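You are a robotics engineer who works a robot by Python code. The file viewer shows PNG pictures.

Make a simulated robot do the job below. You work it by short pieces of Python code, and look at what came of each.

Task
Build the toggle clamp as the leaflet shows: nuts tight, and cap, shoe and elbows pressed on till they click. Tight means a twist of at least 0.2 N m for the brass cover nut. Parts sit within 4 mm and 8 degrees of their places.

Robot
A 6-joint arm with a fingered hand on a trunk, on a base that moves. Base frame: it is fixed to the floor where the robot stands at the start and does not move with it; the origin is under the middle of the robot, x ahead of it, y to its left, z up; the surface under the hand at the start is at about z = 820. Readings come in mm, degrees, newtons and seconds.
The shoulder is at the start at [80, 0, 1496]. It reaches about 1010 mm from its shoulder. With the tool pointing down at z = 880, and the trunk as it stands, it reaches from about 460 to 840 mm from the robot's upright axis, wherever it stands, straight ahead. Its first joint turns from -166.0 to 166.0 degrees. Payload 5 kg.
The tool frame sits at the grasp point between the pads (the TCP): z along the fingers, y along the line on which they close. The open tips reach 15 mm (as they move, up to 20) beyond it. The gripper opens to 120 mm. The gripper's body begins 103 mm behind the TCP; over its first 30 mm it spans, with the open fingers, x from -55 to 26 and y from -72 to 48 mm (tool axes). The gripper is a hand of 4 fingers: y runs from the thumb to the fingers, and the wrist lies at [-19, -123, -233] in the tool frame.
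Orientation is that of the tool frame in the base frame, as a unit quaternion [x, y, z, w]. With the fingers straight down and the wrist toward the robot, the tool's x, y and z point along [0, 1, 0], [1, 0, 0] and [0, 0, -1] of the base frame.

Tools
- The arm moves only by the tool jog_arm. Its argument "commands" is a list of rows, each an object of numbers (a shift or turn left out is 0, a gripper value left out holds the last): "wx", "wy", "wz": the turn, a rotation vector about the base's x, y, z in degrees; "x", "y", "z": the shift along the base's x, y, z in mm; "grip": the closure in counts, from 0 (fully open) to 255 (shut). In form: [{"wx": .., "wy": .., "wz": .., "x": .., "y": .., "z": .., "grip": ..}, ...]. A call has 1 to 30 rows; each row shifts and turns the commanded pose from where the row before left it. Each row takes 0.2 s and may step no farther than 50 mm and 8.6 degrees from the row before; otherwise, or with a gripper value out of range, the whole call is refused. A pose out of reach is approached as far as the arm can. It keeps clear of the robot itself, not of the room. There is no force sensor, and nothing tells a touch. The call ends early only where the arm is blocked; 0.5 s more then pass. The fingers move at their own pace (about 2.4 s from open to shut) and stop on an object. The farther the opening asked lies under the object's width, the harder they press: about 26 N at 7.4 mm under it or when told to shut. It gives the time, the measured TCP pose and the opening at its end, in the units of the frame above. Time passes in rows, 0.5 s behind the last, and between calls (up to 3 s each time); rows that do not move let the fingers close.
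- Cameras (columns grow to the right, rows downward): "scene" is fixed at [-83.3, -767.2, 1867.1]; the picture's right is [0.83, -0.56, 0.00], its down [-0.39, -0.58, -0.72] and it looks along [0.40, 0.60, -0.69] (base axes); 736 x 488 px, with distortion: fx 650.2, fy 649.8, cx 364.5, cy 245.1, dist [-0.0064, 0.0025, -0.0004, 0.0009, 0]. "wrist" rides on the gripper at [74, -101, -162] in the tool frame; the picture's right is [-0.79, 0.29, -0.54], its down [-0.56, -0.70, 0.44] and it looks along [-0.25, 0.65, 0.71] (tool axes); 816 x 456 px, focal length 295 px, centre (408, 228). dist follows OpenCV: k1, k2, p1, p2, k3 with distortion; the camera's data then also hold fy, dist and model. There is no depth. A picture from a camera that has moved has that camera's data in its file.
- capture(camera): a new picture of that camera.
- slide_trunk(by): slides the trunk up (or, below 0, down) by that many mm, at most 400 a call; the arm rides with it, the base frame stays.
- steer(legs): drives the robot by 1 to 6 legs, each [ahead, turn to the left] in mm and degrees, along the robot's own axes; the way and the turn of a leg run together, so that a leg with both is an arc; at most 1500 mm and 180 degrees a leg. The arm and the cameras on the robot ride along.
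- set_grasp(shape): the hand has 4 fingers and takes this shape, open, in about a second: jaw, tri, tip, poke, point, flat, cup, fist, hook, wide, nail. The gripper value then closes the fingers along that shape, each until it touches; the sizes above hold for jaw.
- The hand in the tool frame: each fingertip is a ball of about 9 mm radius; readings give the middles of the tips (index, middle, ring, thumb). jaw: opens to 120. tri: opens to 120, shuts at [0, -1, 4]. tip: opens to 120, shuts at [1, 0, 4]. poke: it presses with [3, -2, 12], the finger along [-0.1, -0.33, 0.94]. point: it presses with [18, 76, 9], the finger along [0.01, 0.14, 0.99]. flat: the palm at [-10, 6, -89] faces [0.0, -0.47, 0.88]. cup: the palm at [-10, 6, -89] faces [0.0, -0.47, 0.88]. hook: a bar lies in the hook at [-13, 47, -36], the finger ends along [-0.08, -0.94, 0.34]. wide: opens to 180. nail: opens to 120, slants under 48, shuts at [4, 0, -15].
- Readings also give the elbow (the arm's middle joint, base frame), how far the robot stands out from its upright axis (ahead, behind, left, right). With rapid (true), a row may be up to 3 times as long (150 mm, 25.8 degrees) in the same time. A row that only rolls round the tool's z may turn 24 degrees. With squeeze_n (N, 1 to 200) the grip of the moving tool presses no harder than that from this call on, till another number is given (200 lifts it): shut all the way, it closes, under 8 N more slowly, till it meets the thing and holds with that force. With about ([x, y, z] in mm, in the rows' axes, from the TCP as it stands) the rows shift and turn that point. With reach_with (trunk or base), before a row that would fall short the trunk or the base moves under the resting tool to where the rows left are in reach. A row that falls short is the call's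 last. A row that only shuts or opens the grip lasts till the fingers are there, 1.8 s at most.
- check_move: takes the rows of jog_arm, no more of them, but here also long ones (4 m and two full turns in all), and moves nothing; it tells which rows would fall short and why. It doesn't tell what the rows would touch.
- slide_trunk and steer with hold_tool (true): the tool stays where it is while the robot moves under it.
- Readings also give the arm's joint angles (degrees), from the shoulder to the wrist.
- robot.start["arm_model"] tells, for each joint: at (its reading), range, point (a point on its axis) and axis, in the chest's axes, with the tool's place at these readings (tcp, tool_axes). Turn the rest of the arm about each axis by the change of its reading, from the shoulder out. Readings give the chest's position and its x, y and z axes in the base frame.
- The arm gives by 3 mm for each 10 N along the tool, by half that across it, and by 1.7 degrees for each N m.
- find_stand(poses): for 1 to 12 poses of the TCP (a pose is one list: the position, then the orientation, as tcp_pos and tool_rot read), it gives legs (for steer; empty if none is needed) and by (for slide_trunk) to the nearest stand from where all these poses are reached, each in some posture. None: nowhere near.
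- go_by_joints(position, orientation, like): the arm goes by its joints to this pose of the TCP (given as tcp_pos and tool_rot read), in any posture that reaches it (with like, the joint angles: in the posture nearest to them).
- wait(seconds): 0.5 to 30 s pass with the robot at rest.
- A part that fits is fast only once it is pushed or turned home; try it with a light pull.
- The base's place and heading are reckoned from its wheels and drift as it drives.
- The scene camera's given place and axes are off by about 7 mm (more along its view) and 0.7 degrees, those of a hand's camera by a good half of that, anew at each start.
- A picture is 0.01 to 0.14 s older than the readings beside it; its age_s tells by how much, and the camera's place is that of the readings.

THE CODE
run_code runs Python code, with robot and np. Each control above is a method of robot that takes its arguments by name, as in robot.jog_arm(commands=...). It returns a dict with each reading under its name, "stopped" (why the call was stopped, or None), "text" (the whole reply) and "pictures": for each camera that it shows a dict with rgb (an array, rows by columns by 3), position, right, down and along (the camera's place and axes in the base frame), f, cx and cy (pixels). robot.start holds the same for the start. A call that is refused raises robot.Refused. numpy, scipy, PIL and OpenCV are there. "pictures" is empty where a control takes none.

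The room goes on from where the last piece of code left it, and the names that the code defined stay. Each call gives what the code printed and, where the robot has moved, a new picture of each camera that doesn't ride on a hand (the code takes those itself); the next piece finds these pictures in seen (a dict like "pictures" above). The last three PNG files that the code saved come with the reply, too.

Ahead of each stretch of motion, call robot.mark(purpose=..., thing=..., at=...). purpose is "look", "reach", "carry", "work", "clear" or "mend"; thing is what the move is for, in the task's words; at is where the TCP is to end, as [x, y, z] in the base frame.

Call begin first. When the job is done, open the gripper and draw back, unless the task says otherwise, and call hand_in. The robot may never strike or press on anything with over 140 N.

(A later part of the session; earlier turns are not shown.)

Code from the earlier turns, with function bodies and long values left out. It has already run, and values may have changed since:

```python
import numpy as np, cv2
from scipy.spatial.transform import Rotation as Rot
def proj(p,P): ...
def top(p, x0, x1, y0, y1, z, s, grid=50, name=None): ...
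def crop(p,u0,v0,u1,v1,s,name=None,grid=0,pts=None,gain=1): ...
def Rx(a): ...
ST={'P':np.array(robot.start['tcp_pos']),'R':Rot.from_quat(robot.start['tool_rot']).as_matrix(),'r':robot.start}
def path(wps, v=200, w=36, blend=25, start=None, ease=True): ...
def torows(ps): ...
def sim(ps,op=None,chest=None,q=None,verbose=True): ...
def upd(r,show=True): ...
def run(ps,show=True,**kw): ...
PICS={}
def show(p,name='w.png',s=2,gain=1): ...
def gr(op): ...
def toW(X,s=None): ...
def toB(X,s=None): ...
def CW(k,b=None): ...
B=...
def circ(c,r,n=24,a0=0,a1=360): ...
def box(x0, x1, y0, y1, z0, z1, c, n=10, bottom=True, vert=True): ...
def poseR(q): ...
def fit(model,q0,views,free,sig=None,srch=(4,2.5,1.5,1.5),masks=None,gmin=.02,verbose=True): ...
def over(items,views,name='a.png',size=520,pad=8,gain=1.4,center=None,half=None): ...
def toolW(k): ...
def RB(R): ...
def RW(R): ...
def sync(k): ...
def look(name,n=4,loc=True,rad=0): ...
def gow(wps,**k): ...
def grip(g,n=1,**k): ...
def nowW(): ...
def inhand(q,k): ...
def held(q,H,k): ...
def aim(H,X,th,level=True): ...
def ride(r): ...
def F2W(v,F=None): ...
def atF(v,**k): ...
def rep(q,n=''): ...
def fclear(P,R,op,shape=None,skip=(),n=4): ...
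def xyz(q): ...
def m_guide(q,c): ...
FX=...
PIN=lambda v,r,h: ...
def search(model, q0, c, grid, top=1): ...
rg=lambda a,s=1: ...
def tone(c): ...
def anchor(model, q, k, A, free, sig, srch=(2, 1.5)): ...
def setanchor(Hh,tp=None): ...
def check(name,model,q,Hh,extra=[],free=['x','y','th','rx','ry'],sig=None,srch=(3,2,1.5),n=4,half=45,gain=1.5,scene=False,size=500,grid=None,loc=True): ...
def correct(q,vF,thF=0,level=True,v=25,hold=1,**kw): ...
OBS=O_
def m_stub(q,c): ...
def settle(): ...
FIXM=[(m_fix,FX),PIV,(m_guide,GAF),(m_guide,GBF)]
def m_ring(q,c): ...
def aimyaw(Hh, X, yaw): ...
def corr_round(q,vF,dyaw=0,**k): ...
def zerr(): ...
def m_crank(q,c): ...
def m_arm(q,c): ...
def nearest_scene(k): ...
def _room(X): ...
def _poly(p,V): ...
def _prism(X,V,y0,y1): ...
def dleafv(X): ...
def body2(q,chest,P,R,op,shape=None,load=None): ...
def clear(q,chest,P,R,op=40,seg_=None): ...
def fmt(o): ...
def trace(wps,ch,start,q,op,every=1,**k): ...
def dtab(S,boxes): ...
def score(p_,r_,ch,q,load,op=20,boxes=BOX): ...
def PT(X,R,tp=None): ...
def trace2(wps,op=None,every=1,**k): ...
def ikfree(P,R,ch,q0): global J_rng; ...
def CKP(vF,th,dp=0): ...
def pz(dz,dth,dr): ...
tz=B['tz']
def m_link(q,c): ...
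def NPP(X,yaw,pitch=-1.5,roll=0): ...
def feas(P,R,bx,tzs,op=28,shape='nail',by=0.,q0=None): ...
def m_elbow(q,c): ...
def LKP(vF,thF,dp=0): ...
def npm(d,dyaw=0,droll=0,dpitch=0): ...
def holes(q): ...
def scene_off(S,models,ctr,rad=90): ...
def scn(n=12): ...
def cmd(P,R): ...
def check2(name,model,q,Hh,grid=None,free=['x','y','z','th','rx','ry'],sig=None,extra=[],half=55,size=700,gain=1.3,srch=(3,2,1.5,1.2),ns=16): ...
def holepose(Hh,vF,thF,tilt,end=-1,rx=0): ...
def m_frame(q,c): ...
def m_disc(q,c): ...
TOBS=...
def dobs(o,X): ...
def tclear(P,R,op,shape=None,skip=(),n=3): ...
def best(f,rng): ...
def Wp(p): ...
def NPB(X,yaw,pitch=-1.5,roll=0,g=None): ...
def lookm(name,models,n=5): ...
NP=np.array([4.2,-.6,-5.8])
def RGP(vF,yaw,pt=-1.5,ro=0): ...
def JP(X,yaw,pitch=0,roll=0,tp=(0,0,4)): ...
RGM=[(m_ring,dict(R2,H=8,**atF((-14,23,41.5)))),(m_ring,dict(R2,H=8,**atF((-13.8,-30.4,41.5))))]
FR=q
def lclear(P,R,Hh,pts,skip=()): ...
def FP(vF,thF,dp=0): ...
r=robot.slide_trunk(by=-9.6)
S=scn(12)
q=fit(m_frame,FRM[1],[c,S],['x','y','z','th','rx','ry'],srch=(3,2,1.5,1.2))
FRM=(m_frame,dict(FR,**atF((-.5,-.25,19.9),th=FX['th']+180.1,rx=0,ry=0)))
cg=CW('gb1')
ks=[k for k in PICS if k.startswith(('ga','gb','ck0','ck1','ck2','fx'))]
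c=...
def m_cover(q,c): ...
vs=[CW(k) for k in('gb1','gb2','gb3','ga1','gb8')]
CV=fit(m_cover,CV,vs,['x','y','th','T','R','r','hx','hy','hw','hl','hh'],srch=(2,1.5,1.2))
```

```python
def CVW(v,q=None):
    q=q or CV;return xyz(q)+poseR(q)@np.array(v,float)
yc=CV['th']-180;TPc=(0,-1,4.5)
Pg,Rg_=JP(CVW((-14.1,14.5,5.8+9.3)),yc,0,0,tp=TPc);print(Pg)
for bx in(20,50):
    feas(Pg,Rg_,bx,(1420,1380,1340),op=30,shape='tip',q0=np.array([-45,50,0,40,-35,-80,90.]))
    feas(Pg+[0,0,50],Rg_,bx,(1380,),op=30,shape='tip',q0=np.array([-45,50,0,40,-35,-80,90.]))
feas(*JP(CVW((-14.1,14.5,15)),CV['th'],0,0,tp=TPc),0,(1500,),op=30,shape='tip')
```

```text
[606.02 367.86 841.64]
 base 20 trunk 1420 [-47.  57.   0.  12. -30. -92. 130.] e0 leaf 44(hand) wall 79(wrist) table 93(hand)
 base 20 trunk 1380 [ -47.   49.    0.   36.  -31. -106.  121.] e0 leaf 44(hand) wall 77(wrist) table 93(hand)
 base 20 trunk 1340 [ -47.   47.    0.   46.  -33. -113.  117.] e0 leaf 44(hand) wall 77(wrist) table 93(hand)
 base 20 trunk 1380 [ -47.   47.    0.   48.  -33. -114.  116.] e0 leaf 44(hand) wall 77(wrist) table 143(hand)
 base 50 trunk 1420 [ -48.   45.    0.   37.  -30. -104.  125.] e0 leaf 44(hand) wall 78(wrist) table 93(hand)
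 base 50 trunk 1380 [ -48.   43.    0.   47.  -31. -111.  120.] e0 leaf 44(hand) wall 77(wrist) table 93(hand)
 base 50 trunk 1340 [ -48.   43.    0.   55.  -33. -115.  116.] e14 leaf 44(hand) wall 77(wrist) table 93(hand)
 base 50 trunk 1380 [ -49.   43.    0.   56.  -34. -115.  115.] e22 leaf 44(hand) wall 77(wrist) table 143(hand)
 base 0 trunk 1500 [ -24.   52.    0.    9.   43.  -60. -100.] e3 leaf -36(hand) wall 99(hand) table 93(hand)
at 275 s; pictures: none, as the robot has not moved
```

```python
OBS['frameO']=('b',-50,50,-80,80,51)
for k in('slider','guideA','guideB','washer','link','ringS','ringC','cpin','spin','piv','cplate','rod','dow-1-1','dow-1+1','dow+1-1','dow+1+1'):OBS.pop(k,None)
TOBS.pop('frame',None)
sync('fr12');Pw,Rw=nowW();Np=Pw+Rw@NP
Pend=Pg+[-235,0,117+45];g=gr(30)
wps=[Wp(npm((0,0,18))),Wp(npm((0,0,38),0,0,4)),JP(F2W((3,20,105)),150,10,0)+(g,),JP(F2W((10,90,135)),90,8,0)+(g,),JP((371,320,990),0,4,0)+(g,),(Pend,Rg_,g)]
v=[60,80,150,200,200,200]
ps=trace2(wps,v=v,w=42,every=2,op=100)
print([fclear(toW(p_),RW(r_),118,n=1,shape='tip')[0] for p_,r_,g_ in ps[:12]])
print(robot.check_move(commands=torows(ps)[:30])['text'][:200],len(ps))
```

```text
sync [ 0.22 -0.73  1.04] [ 0.12 -0.23  0.19]
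0 [357. 134. 875.] [ -14.   42.    0.   30.   10. -107. -166.] e0 leaf 80(fing) wall 264(wrist) 
2 [358. 135. 899.] [ -14.   36.    0.   46.   11. -115. -164.] e0 leaf 94(fing) wall 272(wrist) 
4 [358. 143. 917.] [ -14.   31.    0.   58.   15. -115. -151.] e9 leaf 106(fing) wall 286(wrist) 
6 [359. 155. 929.] [ -13.   28.    0.   66.   20. -114. -134.] e0 leaf 118(fing) wall 300(wrist) 
8 [361. 173. 938.] [ -13.   27.    0.   70.   25. -111. -117.] e0 leaf 129(fing) wall 308(wrist) 
10 [363. 192. 946.] [ -13.   25.    0.   74.   28. -106. -100.] e0 leaf 142(fing) wall 320(wrist) 
12 [366. 211. 955.] [ -14.   22.    0.   80.   29. -100.  -84.] e0 leaf 157(fing) wall 314(fing) 
14 [368. 230. 962.] [-16.  20.   0.  85.  27. -94. -67.] e0 leaf 151(fing) wall 292(fing) 
16 [368. 247. 968.] [-18.  17.   0.  90.  23. -87. -49.] e0 leaf 148(fing) wall 278(fing) 
18 [369. 264. 974.] [-22.  14.   0.  95.  15. -82. -31.] e0 leaf 145(fing) wall 269(fing) 
20 [370. 281. 980.] [-27.  13.   0.  97.   5. -79. -11.] e0 leaf 139(fing) wall 265(fing) 
22 [370. 298. 986.] [-32.  13.   0.  98.  -6. -79.  10.] e0 leaf 136(fing) wall 256(cam) 
24 [371. 315. 992.] [-37.  15.   0.  96. -17. -83.  30.] e0 leaf 136(fing) wall 208(cam) 
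26 [371. 327. 995.] [-42.  18.   0.  91. -26. -88.  49.] e0 leaf 136(fing) wall 168(cam) 
28 [371. 337. 997.] [-45.  23.   0.  84. -33. -95.  66.] e0 leaf 140(fing) wall 136(cam) 
30 [371. 347. 999.] [ -47.   29.    0.   75.  -36. -102.   82.] e0 leaf 150(fing) wall 113(cam) 
32 [ 371.  357. 1001.] [ -48.   35.    0.   63.  -36. -108.   99.] e0 leaf 163(fing) wall 100(cam) 
34 [ 371.  366. 1003.] [ -48.   43.    0.   50.  -33. -112.  116.] e0 leaf 177(fing) wall 81(wrist) 
35 [ 371.  368. 1004.] [ -48.   44.    0.   47.  -32. -112.  119.] e0 leaf 179(fing) wall 77(wrist) 
[(7.7, 'idx2', 'frameO'), (9.3, 'idx2', 'frameO'), (16.2, 'idx2', 'frameO'), (22.6, 'idx2', 'frameO'), (26.3, 'idx2', 'frameO'), (29.0, 'idx2', 'frameO'), (23.4, 'idx2', 'stud-1+1'), (19.3, 'idx2', 'stud-1+1'), (23.9, 'idx2', 'stud-1+1'), (34.7, 'idx2', 'stud-1+1'), (42.9, 'idx2', 'port1'), (51.4, 'idx2', 'port1')]
would fall short: row 4 (row 4: joint 5 at its end (1 is at the shoulder); short by 8.0 mm and 2.0 degrees; another posture of the arm reaches the last pose; with reach_with the robot looks for a plac 36
at 275 s; pictures: scene
```

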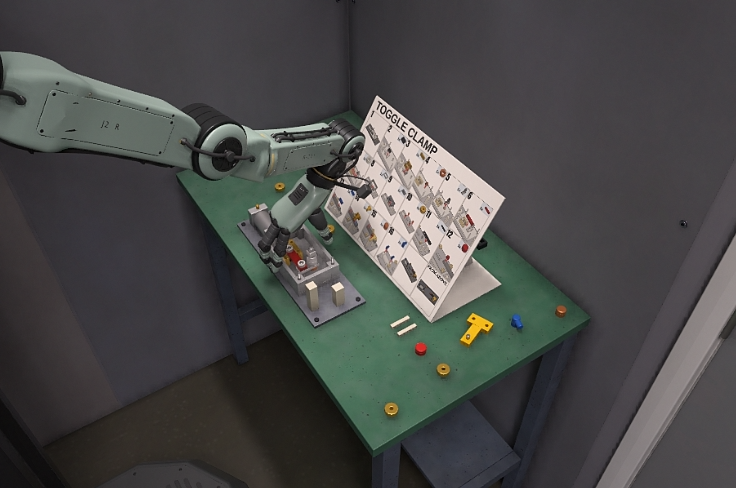

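```python
wps=[Wp(npm((0,0,18),0,0,1)),Wp(npm((2,0,38),0,0,7.5)),JP(F2W((6,20,105)),150,13,0),JP(F2W((10,90,135)),90,8,0)+(g,),JP((371,320,990),0,4,0)+(g,),(Pend,Rg_,g)]
ps=path([(toB(w[0]),RB(w[1]))+tuple(w[2:]) for w in wps],v=v,w=42)
cl_=[fclear(toW(p_),RW(r_),118,n=1,shape='tip')[0] for p_,r_,g_ in ps[:12]];print(min(cl_))
robot.mark(purpose='reach',thing='cover',at=[float(v_) for v_ in toB(Pg)])
gow(wps,v=v,w=42,op=100)
ride(robot.slide_trunk(by=-112))
ride(robot.steer(legs=[[235,0]]));ST['seg']=8;B['seg'][8]=np.array(B['seg'][7]).copy()
settle()
c=look('cv1',6,rad=10);c=look('cv1',6,rad=3);sync('cv1')
q=fit(m_cover,CV,[c],['x','y','th'],srch=(4,3,2,1.5,1.2));print(ST['r']['fingertips']);show(PICS['cv1'],'w.png',s=1.8,gain=1.2);over([(m_cover,q)],[c],size=700,gain=1.2)
```

```text
(7.7, 'idx2', 'frameO')
sim rows 36 ikerr 7.5 {'leaf': (81, 'fing', 0), 'wall': (77, 'wrist', 35), 'table': (126, 'hand', 0), 'q2': (38, 'col', 21)} q [ -47.8    44.13    0.     47.29  -31.75 -111.8   119.09]
Traceback (most recent call last):
  File "code187", line 5, in <module>
    gow(wps,v=v,w=42,op=100)
    ~~~^^^^^^^^^^^^^^^^^^^^^
RuntimeError: unsafe path
at 275 s; pictures: none, as the robot has not moved
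```

```python
wps=[Wp(npm((0,0,18),0,0,1)),Wp(npm((2,0,36),0,0,7.5)),JP(F2W((12,12,92)),152,15,0),JP(F2W((14,80,125)),95,10,0)+(g,),JP((371,320,990),0,4,0)+(g,),(Pend,Rg_,g)]
ps=trace2(wps,v=v,w=42,every=1,op=100)
print([fclear(toW(p_),RW(r_),118,n=1,shape='tip')[0] for p_,r_,g_ in ps[:12]])
```

```text
0 [357. 134. 875.] [ -14.   41.    0.   31.   10. -107. -166.] e0 leaf 80(fing) wall 265(wrist) 
1 [358. 134. 885.] [ -14.   38.    0.   39.   10. -111. -165.] e0 leaf 86(fing) wall 268(wrist) 
2 [359. 135. 898.] [ -14.   34.    0.   50.   10. -115. -164.] e0 leaf 94(fing) wall 280(wrist) 
3 [361. 137. 908.] [ -14.   31.    0.   58.   11. -115. -159.] e3 leaf 99(fing) wall 293(wrist) 
4 [363. 140. 912.] [ -14.   29.    0.   62.   13. -114. -151.] e0 leaf 101(fing) wall 299(wrist) 
5 [366. 144. 915.] [ -14.   28.    0.   65.   15. -113. -142.] e0 leaf 104(fing) wall 306(wrist) 
6 [367. 149. 918.] [ -14.   27.    0.   68.   16. -111. -134.] e0 leaf 108(fing) wall 311(wrist) 
7 [368. 158. 923.] [ -14.   26.    0.   69.   19. -109. -126.] e0 leaf 113(fing) wall 313(wrist) 
8 [369. 168. 927.] [ -14.   26.    0.   70.   21. -108. -118.] e0 leaf 119(fing) wall 315(wrist) 
9 [369. 178. 932.] [ -14.   25.    0.   72.   23. -106. -109.] e0 leaf 127(fing) wall 318(wrist) 
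10 [370. 187. 937.] [ -14.   25.    0.   74.   25. -104. -101.] e0 leaf 134(fing) wall 322(wrist) 
11 [370. 197. 942.] [ -14.   24.    0.   76.   26. -101.  -92.] e0 leaf 142(fing) wall 328(wrist) 
12 [371. 207. 946.] [-15.  23.   0.  78.  27. -99. -84.] e0 leaf 149(fing) wall 317(fing) 
13 [371. 216. 951.] [-15.  22.   0.  81.  27. -96. -75.] e0 leaf 146(fing) wall 305(fing) 
14 [371. 225. 955.] [-16.  20.   0.  83.  26. -93. -67.] e0 leaf 144(fing) wall 295(fing) 
15 [371. 234. 959.] [-17.  18.   0.  86.  24. -90. -58.] e0 leaf 143(fing) wall 287(fing) 
16 [371. 243. 962.] [-18.  17.   0.  89.  22. -87. -50.] e0 leaf 142(fing) wall 280(fing) 
17 [371. 252. 966.] [-20.  16.   0.  92.  18. -84. -40.] e0 leaf 142(fing) wall 275(fing) 
18 [371. 261. 970.] [-22.  15.   0.  94.  14. -82. -31.] e0 leaf 139(fing) wall 271(fing) 
19 [371. 270. 973.] [-24.  14.   0.  95.  10. -80. -22.] e0 leaf 137(fing) wall 268(fing) 
20 [371. 279. 977.] [-27.  13.   0.  96.   5. -79. -11.] e0 leaf 135(fing) wall 267(fing) 
21 [371. 288. 981.] [-29.  13.   0.  97.  -1. -79.  -1.] e0 leaf 134(fing) wall 266(fing) 
22 [371. 297. 984.] [-32.  13.   0.  97.  -6. -79.  10.] e0 leaf 134(fing) wall 256(cam) 
23 [371. 305. 988.] [-34.  14.   0.  97. -12. -81.  20.] e0 leaf 134(fing) wall 232(cam) 
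24 [371. 314. 992.] [-37.  15.   0.  96. -17. -83.  30.] e0 leaf 135(fing) wall 209(cam) 
25 [371. 321. 994.] [-39.  17.   0.  94. -22. -85.  39.] e0 leaf 136(fing) wall 188(cam) 
26 [371. 327. 995.] [-41.  18.   0.  91. -26. -88.  48.] e0 leaf 136(fing) wall 169(cam) 
27 [371. 332. 996.] [-43.  20.   0.  88. -30. -92.  57.] e0 leaf 137(fing) wall 152(cam) 
28 [371. 337. 997.] [-45.  23.   0.  84. -33. -95.  66.] e0 leaf 140(fing) wall 137(cam) 
29 [371. 342. 998.] [-46.  25.   0.  80. -35. -99.  74.] e0 leaf 144(fing) wall 124(cam) 
30 [371. 347. 999.] [ -47.   29.    0.   75.  -36. -102.   82.] e0 leaf 149(fing) wall 114(cam) 
31 [ 371.  352. 1000.] [ -48.   32.    0.   70.  -37. -105.   90.] e0 leaf 156(fing) wall 106(cam) 
32 [ 371.  357. 1001.] [ -48.   35.    0.   64.  -36. -108.   99.] e0 leaf 163(fing) wall 100(cam) 
33 [ 371.  362. 1002.] [ -48.   39.    0.   57.  -35. -110.  108.] e0 leaf 170(fing) wall 93(wrist) 
34 [ 371.  366. 1003.] [ -48.   43.    0.   50.  -33. -112.  116.] e0 leaf 177(fing) wall 81(wrist) 
35 [ 371.  368. 1004.] [ -48.   44.    0.   47.  -32. -112.  119.] e0 leaf 179(fing) wall 77(wrist) 
[(7.7, 'idx2', 'frameO'), (8.5, 'idx2', 'frameO'), (12.2, 'idx2', 'frameO'), (14.4, 'idx2', 'frameO'), (13.9, 'idx2', 'frameO'), (13.4, 'idx2', 'frameO'), (14.9, 'idx2', 'frameO'), (3.4, 'idx2', 'stud-1+1'), (7.8, 'idx2', 'stud-1+1'), (21.3, 'idx2', 'port1'), (27.7, 'idx2', 'port1'), (39.2, 'idx2', 'port1')]
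at 275 s; pictures: none, as the robot has not moved
```

```python
robot.mark(purpose='clear',thing='frame',at=[float(v_) for v_ in ST['P']+[0,0,50]])
r=robot.slide_trunk(by=27);ST['P']=ST['P']+[0,0,27];upd(r)
Pw,Rw=nowW();Np=Pw+Rw@NP;Pend=Pg+[-235,0,144+45]
wps=[Wp(npm((2,0,24),0,0,3)),JP(F2W((8,12,110)),152,11,0),JP(F2W((12,80,145)),95,8,0)+(g,),JP((371,320,1015),0,4,0)+(g,),(Pend,Rg_,g)]
v=[90,150,200,200,200]
ps=path([(toB(w[0]),RB(w[1]))+tuple(w[2:]) for w in wps],v=v,w=42)
cl_=[fclear(toW(p_),RW(r_),118,n=1,shape='tip')[0] for p_,r_,g_ in ps[:12]];print(min(cl_))
robot.mark(purpose='reach',thing='cover',at=[float(v_) for v_ in toB(Pg)])
gow(wps,v=v,w=42,op=100)
ride(robot.slide_trunk(by=-142))
ride(robot.steer(legs=[[235,0]]));ST['seg']=8;B['seg'][8]=np.array(B['seg'][7]).copy()
settle()
c=look('cv1',6,rad=10);c=look('cv1',6,rad=3);sync('cv1')
q=fit(m_cover,CV,[c],['x','y','th'],srch=(4,3,2,1.5,1.2));print(ST['r']['fingertips']);show(PICS['cv1'],'w.png',s=1.8,gain=1.2);over([(m_cover,q)],[c],size=700,gain=1.2)
```

```text
t 276.2 tcp [356.1 133.5 896. ] err [ 1.04 -1.09 -2.25] [-0.08  0.23 -0.14] open 118.5 q [-13.8, 43.2, 0.0, 25.9, 10.2, -104.8, -166.5] chest [-192.6, 0.8, 1558.8]  
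(21.2, 'idx2', 'frameO')
sim rows 34 ikerr 0.0 {'leaf': (95, 'fing', 0), 'wall': (77, 'wrist', 33), 'table': (154, 'hand', 0), 'q2': (37, 'col', 19)} q [ -47.94   44.01    0.     47.59  -31.74 -112.03  119.11]
t 282.6 tcp [ 369.   350.6 1026.6] err [ 0.37 -1.31 -0.37] [-0.43 -0.14 -0.56] open 29.0 q [-47.6, 31.7, 0.0, 69.5, -36.9, -105.4, 90.7] chest [-192.8, 1.2, 1558.9]  
t 283.8 tcp [ 369.1  367.7 1030.7] err [ 0.57 -0.38 -0.2 ] [-0.32 -0.26 -0.44] open 29.0 q [-47.9, 44.4, 0.0, 46.8, -31.8, -111.9, 119.8] chest [-193.1, 0.9, 1558.9]  
t 286.2 tcp [368.7 367.1 889.3] err [0. 0. 0.] [0. 0. 0.] open 29.0 q [-47.9, 44.3, 0.0, 46.9, -31.8, -111.8, 119.7] chest [-195.1, 0.1, 1416.9]  
[-192.9, 2.3, 0.1]
t 288.2 tcp [602.8 366.5 890.6] err [0. 0. 0.] [0. 0. 0.] open 29.0 q [-47.9, 44.4, 0.0, 46.8, -31.8, -111.8, 119.7] chest [37.9, 0.5, 1417.1]  
[41.8, 1.9, -0.2]
t 288.7 tcp [602.  367.6 888.6] err [-0.8  1.1 -2. ] [0. 0. 0.] open 29.0 q [-47.9, 44.4, 0.0, 46.8, -31.8, -111.8, 119.7] chest [39.4, -0.2, 1418.2]  
obs {'cv1': 49} rms 0.63
  cv1 [ 0.04 -0.03 -0.05 -0.05  0.03 -0.05]
 seg 8 [ 1.91 -1.21  0.05  0.08]
obs {'cv1': 50} rms 0.63
  cv1 [ 0.05 -0.04 -0.06 -0.05  0.02 -0.05]
 seg 8 [ 1.89 -1.21  0.07  0.07]
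sync [-0.13  1.63 -1.23] [ 0.06  0.03 -0.14]
x=616.55(0.04) y=385.31(0.03) th=101.91(0.04) n [192] rms 0.90
[[11.2, 23.5, 5.6], [-11.2, 23.6, 5.1], [-32.8, -7.9, -64.5], [0.2, -25.8, 4.4]]
at 289 s; pictures: scene, w.png, a.png
```

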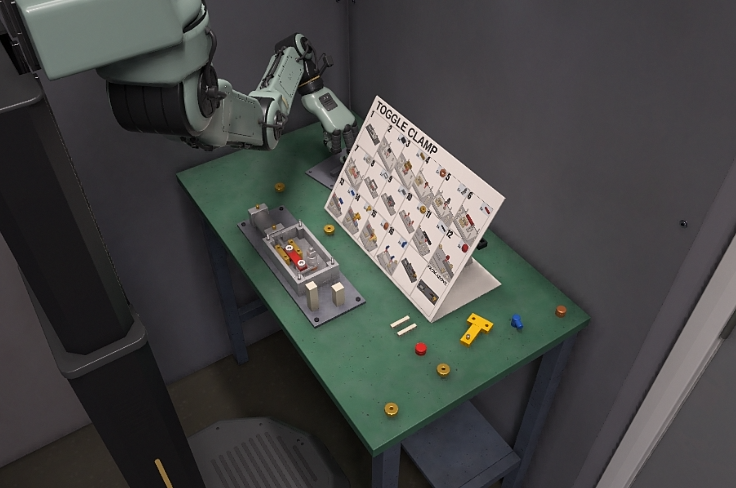

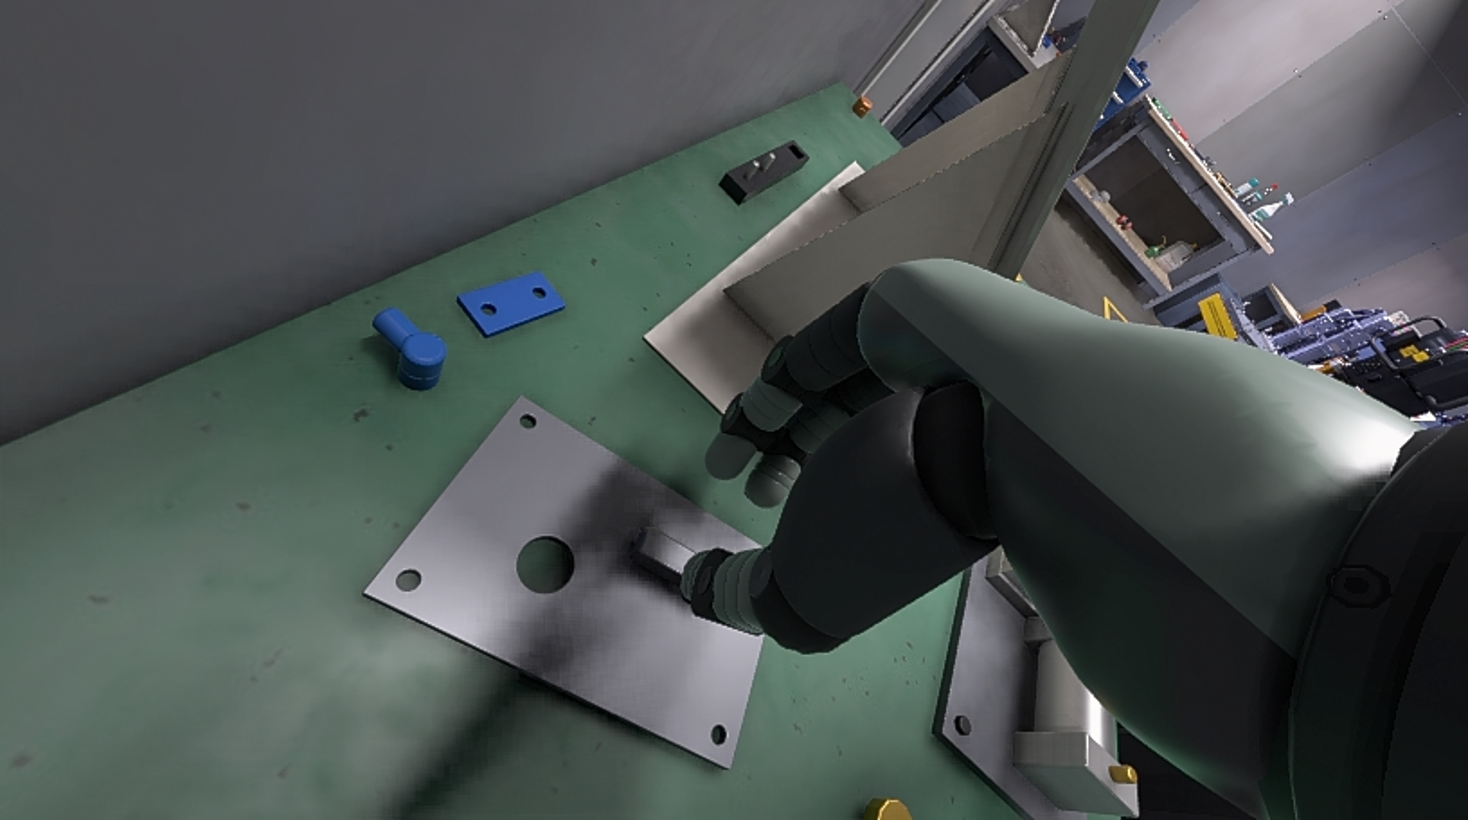

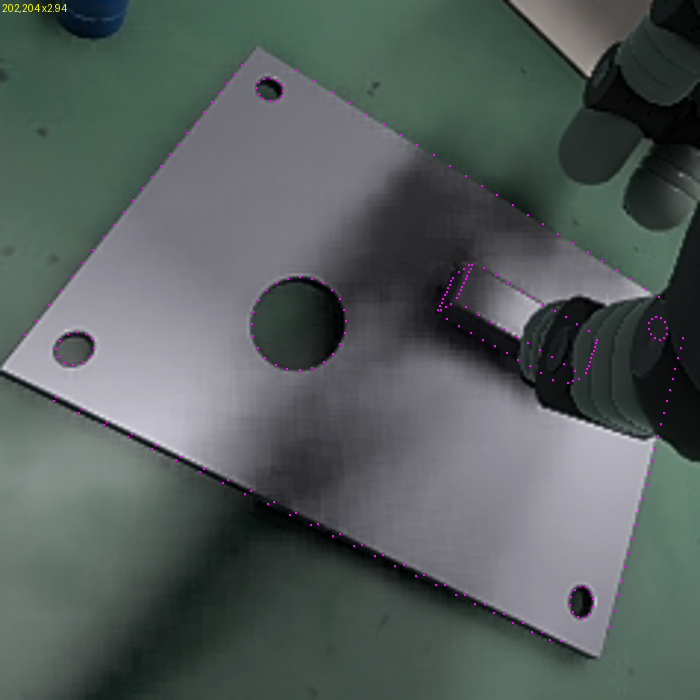

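```python
CV=fit(m_cover,dict(CV,x=q['x'],y=q['y'],th=q['th']),[c],['x','y','th','T','hh'],srch=(2,1.5,1.2));print(CV['T'],CV['hh']);CV=dict(q,T=5.8,hh=13.2)
yc=CV['th']-180;TPc=(0.1,-1,0)
gow([JP(CVW((-14.1,16.5,34)),yc,0,0,tp=TPc),JP(CVW((-14.1,16.5,19.6)),yc,0,0,tp=TPc)],v=[70,30],hold=1);print(zerr())
c=look('cv2',6)
q=fit(m_cover,CV,[c],['x','y','th'],srch=(3,2,1.5,1.2))
P,R=toolW('cv2');print([poseR(q).T@(P+R@np.array(t)-xyz(q)) for t in ST['r']['fingertips']]);over([(m_cover,q)],[c],size=700,gain=1.6,center=CVW((-14,16,10)),half=60)
```

```text
x=616.54(0.04) y=385.08(0.04) th=101.94(0.04) T=4.66(0.11) hh=11.99(0.22) n [196] rms 0.75
4.655423609047323 11.986575993482637
sim rows 8 ikerr 0.0 {'leaf': (42, 'hand', 1), 'wall': (77, 'wrist', 0), 'table': (93, 'hand', 7), 'q2': (70, 'col', 0)} q [ -47.92   47.23    0.     33.    -29.88 -102.33  125.34]
t 290.4 tcp [602.5 367.1 841.6] err [ 0.62 -0.96  0.03] [-0.2  -0.25 -0.13] open 29.0 q [-47.9, 46.9, 0.0, 33.9, -30.1, -102.9, 125.4] chest [39.7, 0.5, 1417.1]  
0.030633959416149992
obs {'cv2': 48} rms 0.63
  cv2 [ 0.61  0.19  0.52 -0.06  0.03 -0.09]
 seg 8 [ 1.9  -1.27  0.04  0.08]
x=616.56(0.04) y=385.33(0.03) th=101.93(0.03) n [176] rms 1.06
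[array([-38.38,   5.1 ,  14.32]), array([-38.36,  27.5 ,  14.78]), array([-6.48, 49.08, 84.21]), array([10.98, 15.85, 15.31])]
at 290 s; pictures: scene, a.png
```

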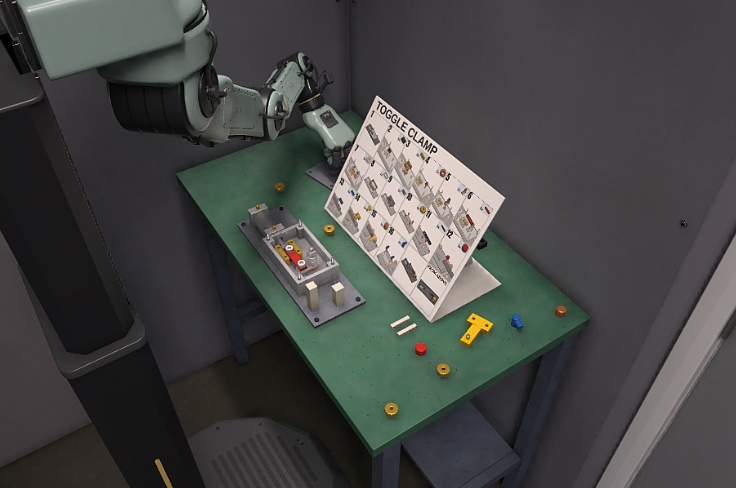

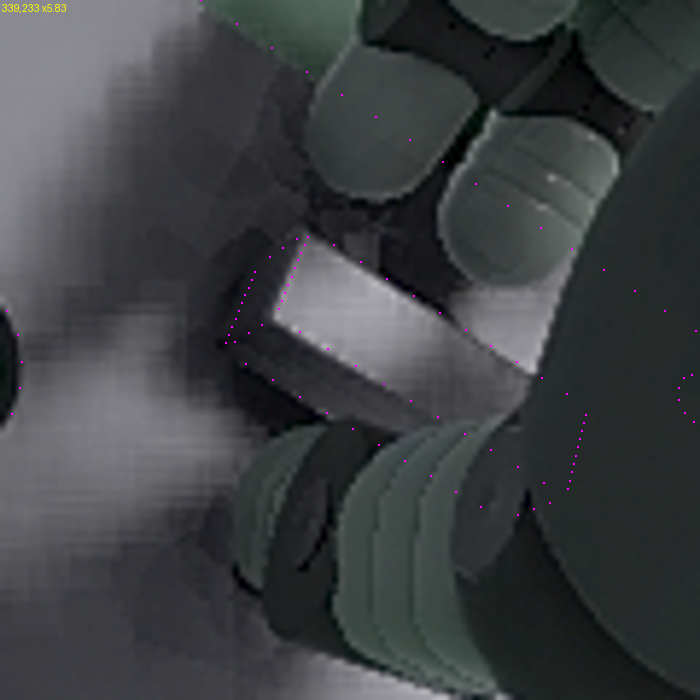

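```python
CV=fit(m_cover,dict(q,T=5,hh=12),[c,CW('cv1'),CW('gb1'),CW('gb2')],['T','hh'],srch=(2,1.5,1.2))
P,R=JP(CVW((-14.1,16.8,17.6)),yc,-1,0,tp=TPc)
run([(toB(P),RB(R),None)]*2);print(zerr())
grip(255,n=3,squeeze_n=24);print(ST['r']['fingertips'])
c=look('cv3',6)
q=fit(m_cover,CV,[c],['x','y','th'],srch=(4,3,2,1.5,1.2))
P,R=toolW('cv3');print([poseR(q).T@(P+R@np.array(t)-xyz(q)) for t in ST['r']['fingertips']]);over([(m_cover,q)],[c],size=700,gain=1.6,center=CVW((-14,16,10)),half=60)
```

```text
T=5.38(0.03) hh=12.64(0.07) n [178, 189, 230, 225] rms 0.92
t 291.0 tcp [602.6 367.1 841.7] err [ 0.97 -0.94  2.08] [ 0.09 -0.12  0.24] open 29.6 q [-48.1, 47.7, 0.0, 32.0, -30.6, -102.2, 125.6] chest [39.0, 0.4, 1418.2]  
2.0845702992917268
t 292.7 tcp [601.7 368.8 840.6] err [0.07 0.76 0.98] [ 0.09 -0.12  0.24] open 7.7 q [-48.1, 47.9, 0.0, 31.4, -30.5, -102.0, 125.8] chest [39.2, 0.5, 1418.1]  
tips [11.1, 12.4, 5.5] [-0.1, -15.0, 3.1]
[[11.1, 12.4, 5.5], [-10.3, 11.3, 3.5], [-32.6, -7.1, -70.8], [-0.1, -15.0, 3.1]]
obs {'cv3': 47} rms 0.62
  cv3 [ 0.04 -0.32 -0.33 -0.09  0.08  0.01]
 seg 8 [ 1.9  -1.28  0.04  0.08]
x=616.51(0.03) y=385.19(0.03) th=101.97(0.03) n [175] rms 0.77
[array([-26.42,   4.55,  14.24]), array([-25.32,  25.96,  16.17]), array([-5.87, 48.46, 90.14]), array([ 0.99, 15.8 , 16.21])]
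at 293 s; pictures: scene, a.png
```

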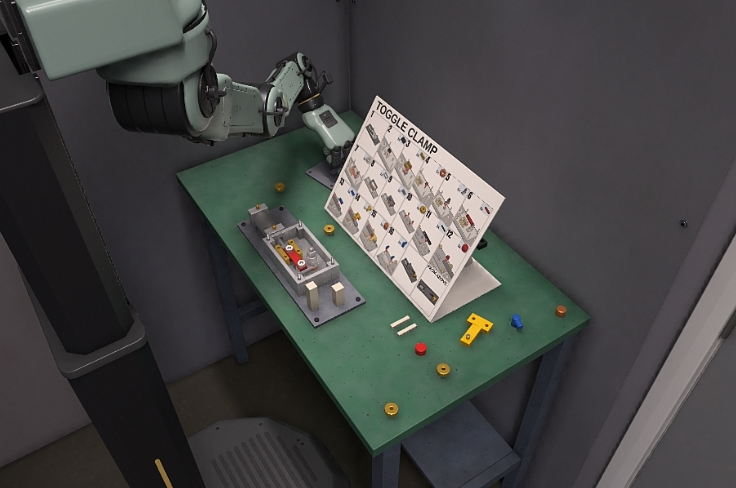

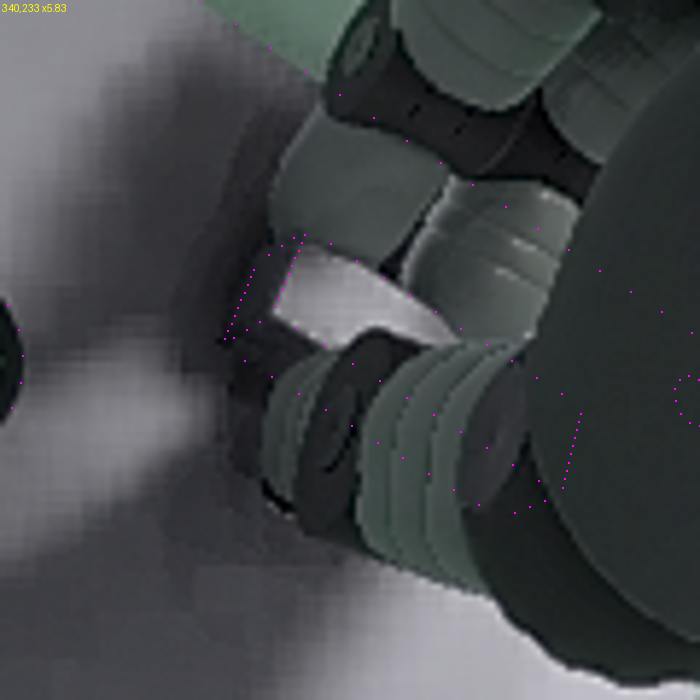

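```python
H=inhand(q,'cv3');setanchor(H);CVq=q
robot.mark(purpose='carry',thing='cover',at=[float(v_) for v_ in toB(F2W((-14,16.5,71)))])
P0=ST['P'].copy();R_=ST['R']
run([(P0+[0,0,z],R_,None) for z in (3,7,11)]);print(ST['r']['fingertips'])
def cvfit(name,q,Hh,grid=None):
    c=look(name,4);q0=held(q,Hh,name)
    if grid:q0=search(m_cover,q0,c,grid)
    q1=fit(m_cover,q0,[c],['x','y','z','th','rx','ry'],sig=dict(x=3,y=3,z=3,th=3,rx=5,ry=5),srch=(5,3,2,1.5,1.2));h=inhand(q1,name)
    print('inhand',h[0],'handle top',h[0]+h[1]@[-14,16,18],np.degrees(Rot.from_matrix(H[1].T@h[1]).as_rotvec()));return q1,h,c
print('start',H[0],H[0]+H[1]@[-14,16,18])
q,h,c=cvfit('cv4',CVq,H,dict(z=rg(6,2),rx=rg(6,2),ry=rg(6,2)))
upd(robot.wait(seconds=1));print(ST['r']['fingertips'])
q,h,c=cvfit('cv5',q,h)
over([(m_cover,q)],[c],size=800,gain=1.3)
```

```text
anchor (array([-12.71,  10.18,  15.22]), np.float64(4.3))
t 293.9 tcp [602.  366.4 850.1] err [ 0.37 -1.64 -0.52] [-0.15 -0.03  0.11] open 7.7 q [-48.2, 46.7, 0.0, 35.3, -31.0, -104.7, 124.3] chest [40.1, -0.3, 1416.7]  
[[11.4, 12.8, 5.1], [-10.3, 11.7, 4.5], [-32.7, -4.6, -78.0], [-0.1, -15.0, 3.1]]
start [ 15.66 -14.22  19.36] [-0.32  0.02  1.53]
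obs {'cv4': 42} rms 0.62
  cv4 [-0.35  0.67 -0.68 -0.1   0.01  0.03]
 seg 8 [ 1.89 -1.27  0.04  0.08]
x=615.89(0.03) y=383.62(0.06) z=830.33(0.09) th=101.19(0.05) rx=0.72(0.13) ry=0.20(0.14) n [172] rms 0.63
inhand [ 15.71 -13.94  20.37] handle top [-0.29  0.12  2.42] [ 0.5  -0.06 -0.71]
t 294.9 tcp [602.2 366.6 849.7] err [ 0.57 -1.44 -0.92] [-0.15 -0.03  0.11] open 7.7 q [-48.2, 46.9, 0.0, 35.0, -31.0, -104.5, 124.4] chest [40.1, -0.3, 1416.7]  
[[11.4, 12.8, 5.1], [-10.3, 11.7, 4.5], [-32.7, -4.6, -78.0], [-0.1, -15.0, 3.1]]
obs {'cv5': 29} rms 0.62
  cv5 [-0.27  0.85 -0.18 -0.11  0.01  0.01]
 seg 8 [ 1.89 -1.26  0.04  0.08]
x=615.86(0.03) y=383.59(0.06) z=829.45(0.09) th=101.19(0.05) rx=0.78(0.13) ry=0.18(0.14) n [170] rms 0.64
inhand [ 15.7  -13.92  20.42] handle top [-0.28  0.13  2.45] [ 0.55 -0.05 -0.72]
at 295 s; pictures: scene, a.png
```

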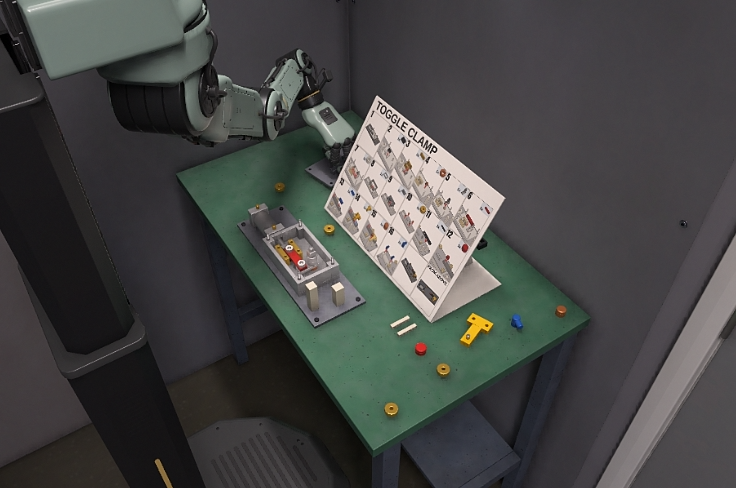

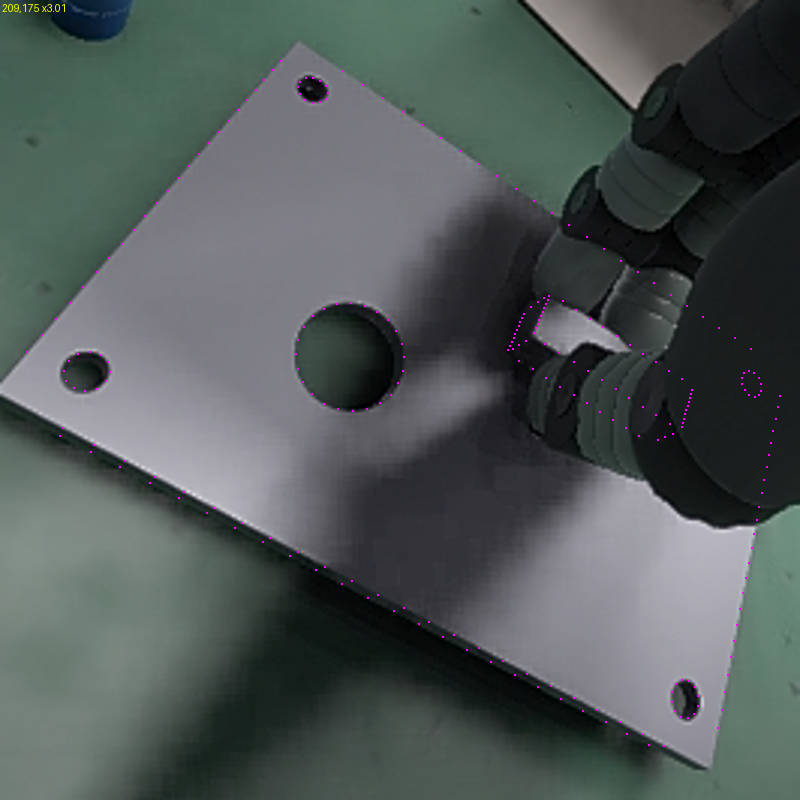

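```python
H=h;CVq=q;Hc0=h
ride(robot.slide_trunk(by=142))
ride(robot.steer(legs=[[-231,0]]));ST['seg']=9;B['seg'][9]=np.array(B['seg'][7]).copy()
c=look('cv6',4,rad=8)
q,h,c=cvfit('cv6',CVq,H);sync('cv6');print(ST['r']['fingertips']);H=h;CVq=q
cp=np.array([(x,y,0) for x in np.linspace(-50,50,11) for y in np.linspace(-80,80,17)],float)
ST['load']=np.array([np.r_[H[0]+H[1]@p_,3.] for p_ in cp if abs(p_[0])==50 or abs(p_[1])==80])
def CP(X,th,dp=0):
    P,R=aim(H,X,th);R2=R@Rx(dp);return (P,R2)
th0=q['th']
wps=[CP((375,335,tz+145),th0+75),CP((365,270,tz+130),th0+150),CP(F2W((5,60,108)),th0+205,2),CP(F2W((8,12,93)),th0+243,2),CP(F2W((2,0,86)),FX['th']+359,.5),CP(F2W((0,0,83)),FX['th']+360)]
v=[150,150,150,100,50,30]
ps=trace2(wps,v=v,w=40,every=2,op=10)
print([lclear(toW(p_),RW(r_),H,cp) for p_,r_,g_ in ps[20:]]);print(len(ps))
```

```text
t 297.1 tcp [602.6 367.1 991.2] err [0. 0. 0.] [0. 0. 0.] open 7.7 q [-48.2, 46.9, 0.0, 34.7, -30.9, -104.4, 124.5] chest [40.7, 0.8, 1558.4]  
[41.7, 1.9, -0.2]
t 299.2 tcp [370.5 368.7 991.6] err [0. 0. 0.] [0. 0. 0.] open 7.7 q [-48.2, 46.9, 0.0, 34.9, -31.0, -104.5, 124.4] chest [-189.7, 2.0, 1560.6]  
[-192.6, 2.5, -0.1]
obs {'cv6': 66} rms 0.61
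  cv6 [-0.02  0.02  0.03 -0.03 -0.08  0.03]
 seg 9 [ 1.1  -2.13 -0.03 -0.06]
obs {'cv6': 66} rms 0.61
  cv6 [-0.01  0.01  0.01 -0.03 -0.08  0.02]
 seg 9 [ 1.21 -2.17 -0.01 -0.05]
x=384.22(0.03) y=383.41(0.06) z=969.95(0.09) th=101.05(0.05) rx=1.23(0.13) ry=0.46(0.15) n [171] rms 0.77
inhand [ 15.7  -13.78  20.7 ] handle top [-0.2   0.17  2.57] [ 0.36  0.19 -0.16]
sync [-0.25  0.53 -0.62] [0.09 0.07 0.02]
[[11.4, 12.8, 5.1], [-10.3, 11.7, 4.5], [-32.7, -4.6, -78.0], [-0.1, -15.0, 3.1]]
0 [372. 365. 991.] [ -48.   45.    0.   39.  -32. -105.  121.] e0 leaf 119(load) wall 78(wrist) loadmin z 968 y 317..452
2 [375. 356. 990.] [ -48.   36.    0.   55.  -36. -103.  105.] e0 leaf 129(load) wall 98(cam) loadmin z 968 y 295..459
4 [379. 345. 989.] [-48.  28.   0.  68. -38. -96.  88.] e0 leaf 142(load) wall 112(cam) loadmin z 968 y 277..460
6 [382. 335. 989.] [-46.  22.   0.  78. -36. -89.  72.] e0 leaf 145(load) wall 135(cam) loadmin z 967 y 264..452
8 [385. 325. 988.] [-42.  17.   0.  86. -30. -80.  55.] e0 leaf 140(load) wall 169(cam) loadmin z 967 y 256..435
10 [387. 315. 986.] [-38.  13.   0.  91. -21. -72.  36.] e0 leaf 128(load) wall 192(load) loadmin z 966 y 252..414
12 [387. 307. 983.] [-32.  11.   0.  93.  -8. -67.  15.] e0 leaf 113(load) wall 195(load) loadmin z 963 y 229..411
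14 [386. 298. 980.] [-27.  11.   0.  93.   5. -66.  -7.] e0 leaf 103(load) wall 206(load) loadmin z 960 y 212..401
16 [385. 290. 977.] [-22.  13.   0.  90.  18. -70. -29.] e0 leaf 96(load) wall 224(load) loadmin z 956 y 202..382
18 [385. 281. 974.] [-19.  16.   0.  85.  28. -75. -48.] e0 leaf 95(load) wall 249(load) loadmin z 953 y 198..357
20 [381. 267. 969.] [-16.  20.   0.  79.  34. -83. -65.] e0 leaf 100(load) wall 284(fing) loadmin z 948 y 196..320
22 [376. 250. 963.] [-14.  23.   0.  72.  37. -91. -81.] e0 leaf 97(load) wall 302(fing) loadmin z 941 y 178..295
24 [371. 232. 956.] [-13.  28.   0.  64.  36. -98. -96.] e0 leaf 88(load) wall 303(wrist) loadmin z 934 y 138..291
26 [366. 214. 950.] [ -14.   31.    0.   57.   33. -104. -111.] e0 leaf 83(load) wall 285(wrist) loadmin z 928 y 106..283
28 [362. 193. 944.] [ -14.   35.    0.   50.   27. -109. -127.] e0 leaf 85(load) wall 273(wrist) loadmin z 922 y 80..268
30 [357. 173. 938.] [ -15.   36.    0.   46.   20. -112. -142.] e0 leaf 91(load) wall 268(wrist) loadmin z 916 y 63..248
32 [348. 156. 931.] [ -16.   37.    0.   43.   13. -115. -157.] e0 leaf 106(load) wall 271(wrist) loadmin z 909 y 57..226
34 [343. 152. 926.] [ -17.   37.    0.   42.   10. -115. -162.] e1 leaf 112(load) wall 274(wrist) loadmin z 905 y 57..219
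[(57.5, 'stud+1+1'), (54.5, 'stud-1+1'), (51.1, 'stud-1+1'), (47.8, 'stud-1+1'), (44.4, 'stud-1+1'), (40.9, 'stud-1+1'), (35.9, 'cranktop'), (28.2, 'cranktop'), (24.6, 'cranktop'), (21.2, 'cranktop'), (17.7, 'cranktop'), (13.9, 'cranktop'), (9.9, 'cranktop'), (6.3, 'cranktop'), (4.7, 'cranktop')]
35
at 299 s; pictures: scene
```

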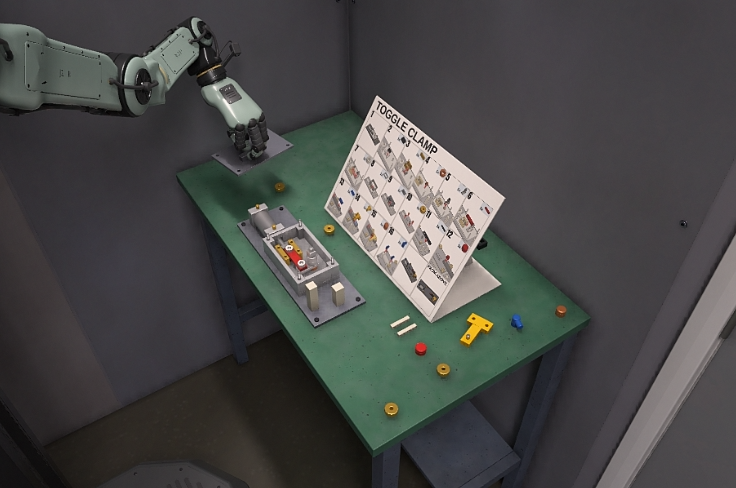

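```python
wps=[CP((375,335,tz+145),th0+75),CP((365,270,tz+130),th0+150),CP(F2W((8,60,108)),th0+205,2),CP(F2W((10,10,93)),th0+245,3),CP(F2W((2,0,85)),FX['th']+359,1.5),CP(F2W((0,0,77)),FX['th']+360)]
ps=path([(toB(w[0]),RB(w[1])) for w in wps],v=v,w=40);b_,e_,q_=sim(ps,10)
cp2=np.array([p_ for p_ in np.array([(x,y,0) for x in np.arange(-50,51,4.) for y in np.arange(-80,81,4.)]) if np.hypot(p_[0]-12,p_[1]+30)>12 and (np.hypot(p_[0]-12,p_[1]+30)<30 or abs(p_[1])>55)])
print([lclear(toW(p_),RW(r_),H,cp2) for p_,r_,g_ in ps[28:]])
robot.mark(purpose='carry',thing='cover',at=[float(v_) for v_ in toB(CP(F2W((0,0,51)),FX['th'])[0])])
t=robot.check_move(commands=torows(ps[:22]))['text'];print(t[:100])
assert e_<1.5 and t.startswith('every')
run(ps[:30],show=True)
t=robot.check_move(commands=torows(ps[30:]))['text'];print(t[:300])
if t.startswith('every'):
    run(ps[30:]);settle()
    FIXM[:]=[FIXM[0],FRM]
    kw=dict(free=['x','y','z','th','rx','ry'],sig=dict(x=2,y=2,z=2,th=2,rx=2,ry=2),half=130,srch=(3,2,1.5,1.2),gain=1.1,size=750)
    q=check2('cv7',m_cover,CVq,H,**kw);print(inhand(q,'cv7')[0],H[0],ST['r']['fingertips'])
```

```text
sim rows 36 ikerr 0.7 {'leaf': (81, 'load', 27), 'wall': (78, 'wrist', 0), 'table': (170, 'hand', 35), 'q2': (36, 'col', 14)} q [ -16.95   37.83    0.     39.51   10.15 -113.74 -161.95]
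[(25.3, 'cranktop'), (21.8, 'cranktop'), (18.6, 'cranktop'), (15.2, 'cranktop'), (12.0, 'cranktop'), (9.8, 'cranktop'), (8.7, 'crsq'), (7.0, 'crsq')]
every row is in reach
fingertips at the last pose, as now bent (base frame): [[366.0, 273.0, 962.0],
t 305.6 tcp [359.  184.8 941.6] err [-1.56 -0.81  0.4 ] [ 0.21  0.05 -0.38] open 6.9 q [-14.3, 35.5, 0.0, 48.9, 23.9, -110.6, -134.3] chest [-193.4, -0.0, 1558.1]  
every row is in reach
fingertips at the last pose, as now bent (base frame): [[328.0, 141.0, 917.0], [328.0, 163.0, 916.0], [346.0, 187.0, 998.0], [355.0, 152.0, 916.0]]
t 307.0 tcp [340.  152.2 920.1] err [-1.71 -1.79  0.41] [-0.16 -0.14 -0.33] open 6.9 q [-16.9, 37.7, 0.0, 40.1, 10.2, -114.0, -161.6] chest [-193.3, -0.2, 1558.1]  
t 307.5 tcp [340.1 152.2 920.2] err [-1.61 -1.79  0.51] [-0.16 -0.3  -0.32] open 6.9 q [-16.9, 37.7, 0.0, 40.1, 10.2, -114.1, -161.6] chest [-193.3, -0.2, 1558.1]  
locate cv7 [ 0.57  0.75  1.57  0.03  0.01 -0.04] n 361 29 rms 0.67
held F [-0.4  -0.21 77.7 ] th -0.2 rx -0.1 ry -0.3
x=356.84(0.04) y=135.59(0.03) z=899.72(0.07) th=-0.33(0.03) rx=-0.77(0.07) ry=0.66(0.10) n [171, 254] rms 0.83
seen F [ 0.28 -0.27 77.61] th 0.4 rx -0.8 ry 0.7
[ 15.76 -14.45  20.78] [ 15.7  -13.78  20.7 ] [[11.2, 12.5, 3.5], [-11.5, 11.8, 5.4], [-32.7, -4.6, -78.0], [0.6, -15.4, 3.8]]
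at 308 s; pictures: scene, a.png
```

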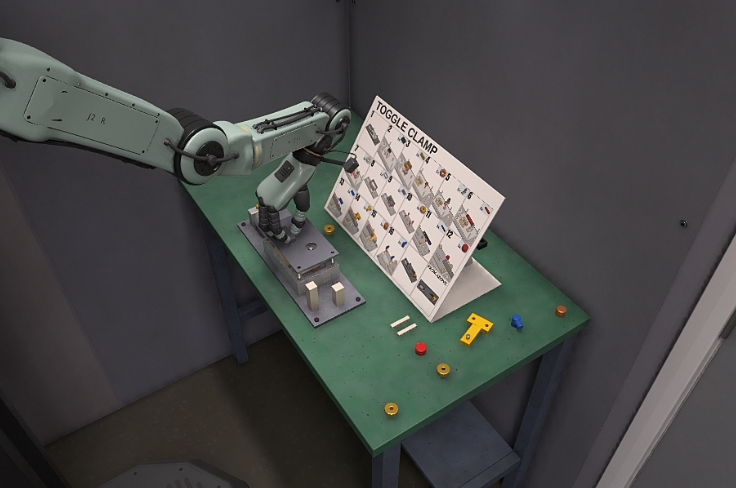

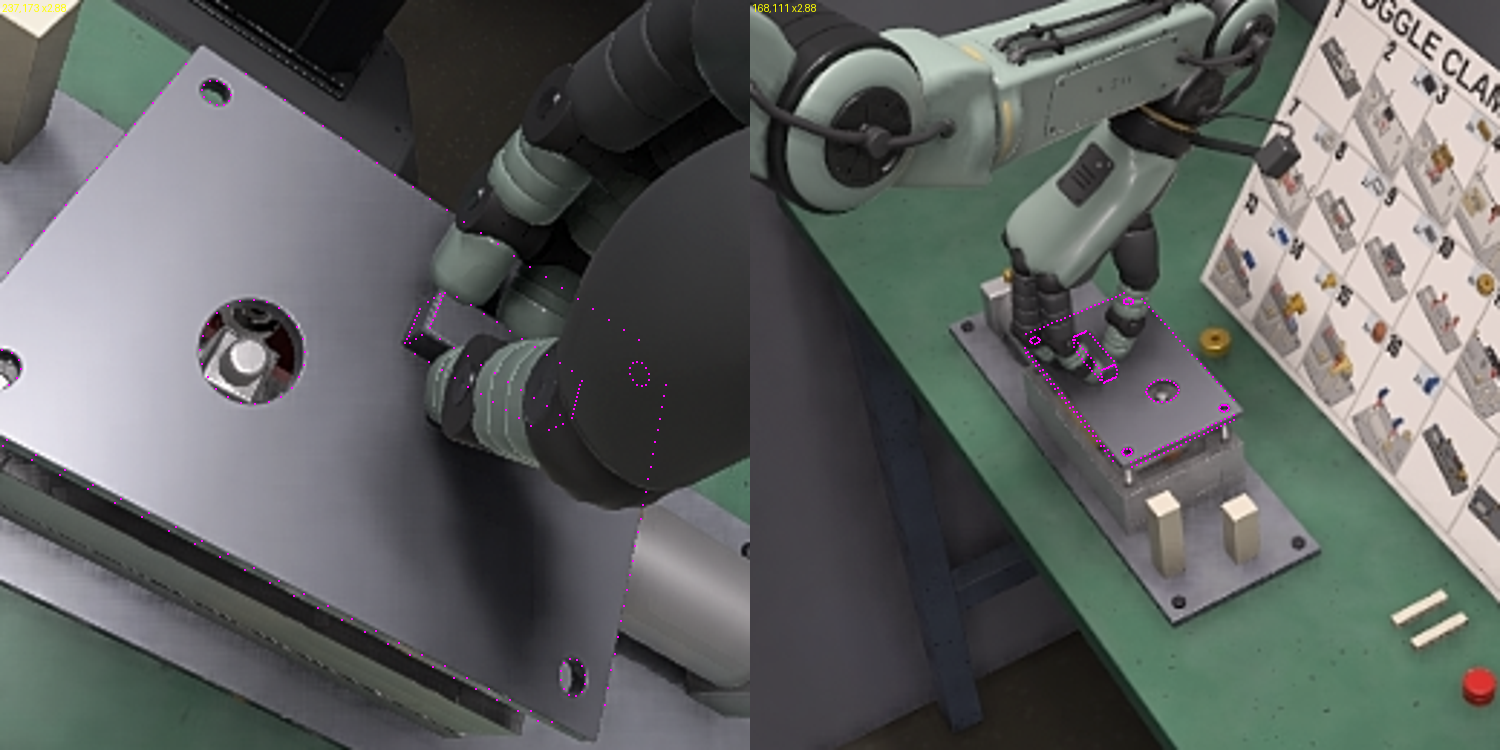

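```python
H=inhand(q,'cv7');CVq=q
correct(q,(0,-.05,72.3),thF=0,hold=2)
kw['srch']=(2,1.5,1.2)
q=check2('cv8',m_cover,CVq,H,**kw)
d=F2W((0,-.05,70))-xyz(q);d[2]=0;print(d)
if np.linalg.norm(d)<1.2 and abs(q['th']-FX['th'])<.3:
    e0=zerr();P0=ST['P'].copy();R_=ST['R'];H=inhand(q,'cv8');CVq=q
    run([(P0+d*.8+[0,0,-z],R_,None) for z in(.7,2,3.7,5.5,5.5)]);print(e0,zerr())
    q=check2('cv9',m_cover,CVq,H,**kw)
```

```text
t 308.5 tcp [340.5 153.  915. ] err [-0.8  -1.03  0.57] [-0.19  0.13  0.18] open 6.9 q [-16.6, 37.2, 0.0, 40.4, 10.5, -113.3, -162.2] chest [-193.2, -0.0, 1558.1]  
locate cv8 [ 0.36  0.75  0.34 -0.04 -0.2  -0.1 ] n 351 29 rms 0.67
held F [-0.21 -0.26 72.66] th 0.3 rx 0.0 ry 0.3
x=356.34(0.04) y=135.61(0.03) z=894.74(0.07) th=-0.34(0.04) rx=-0.01(0.07) ry=0.32(0.10) n [171, 261] rms 0.83
seen F [-0.23 -0.26 72.64] th 0.3 rx -0.0 ry 0.3
[0.23 0.2  0.  ]
at 309 s; pictures: scene, a.png
```

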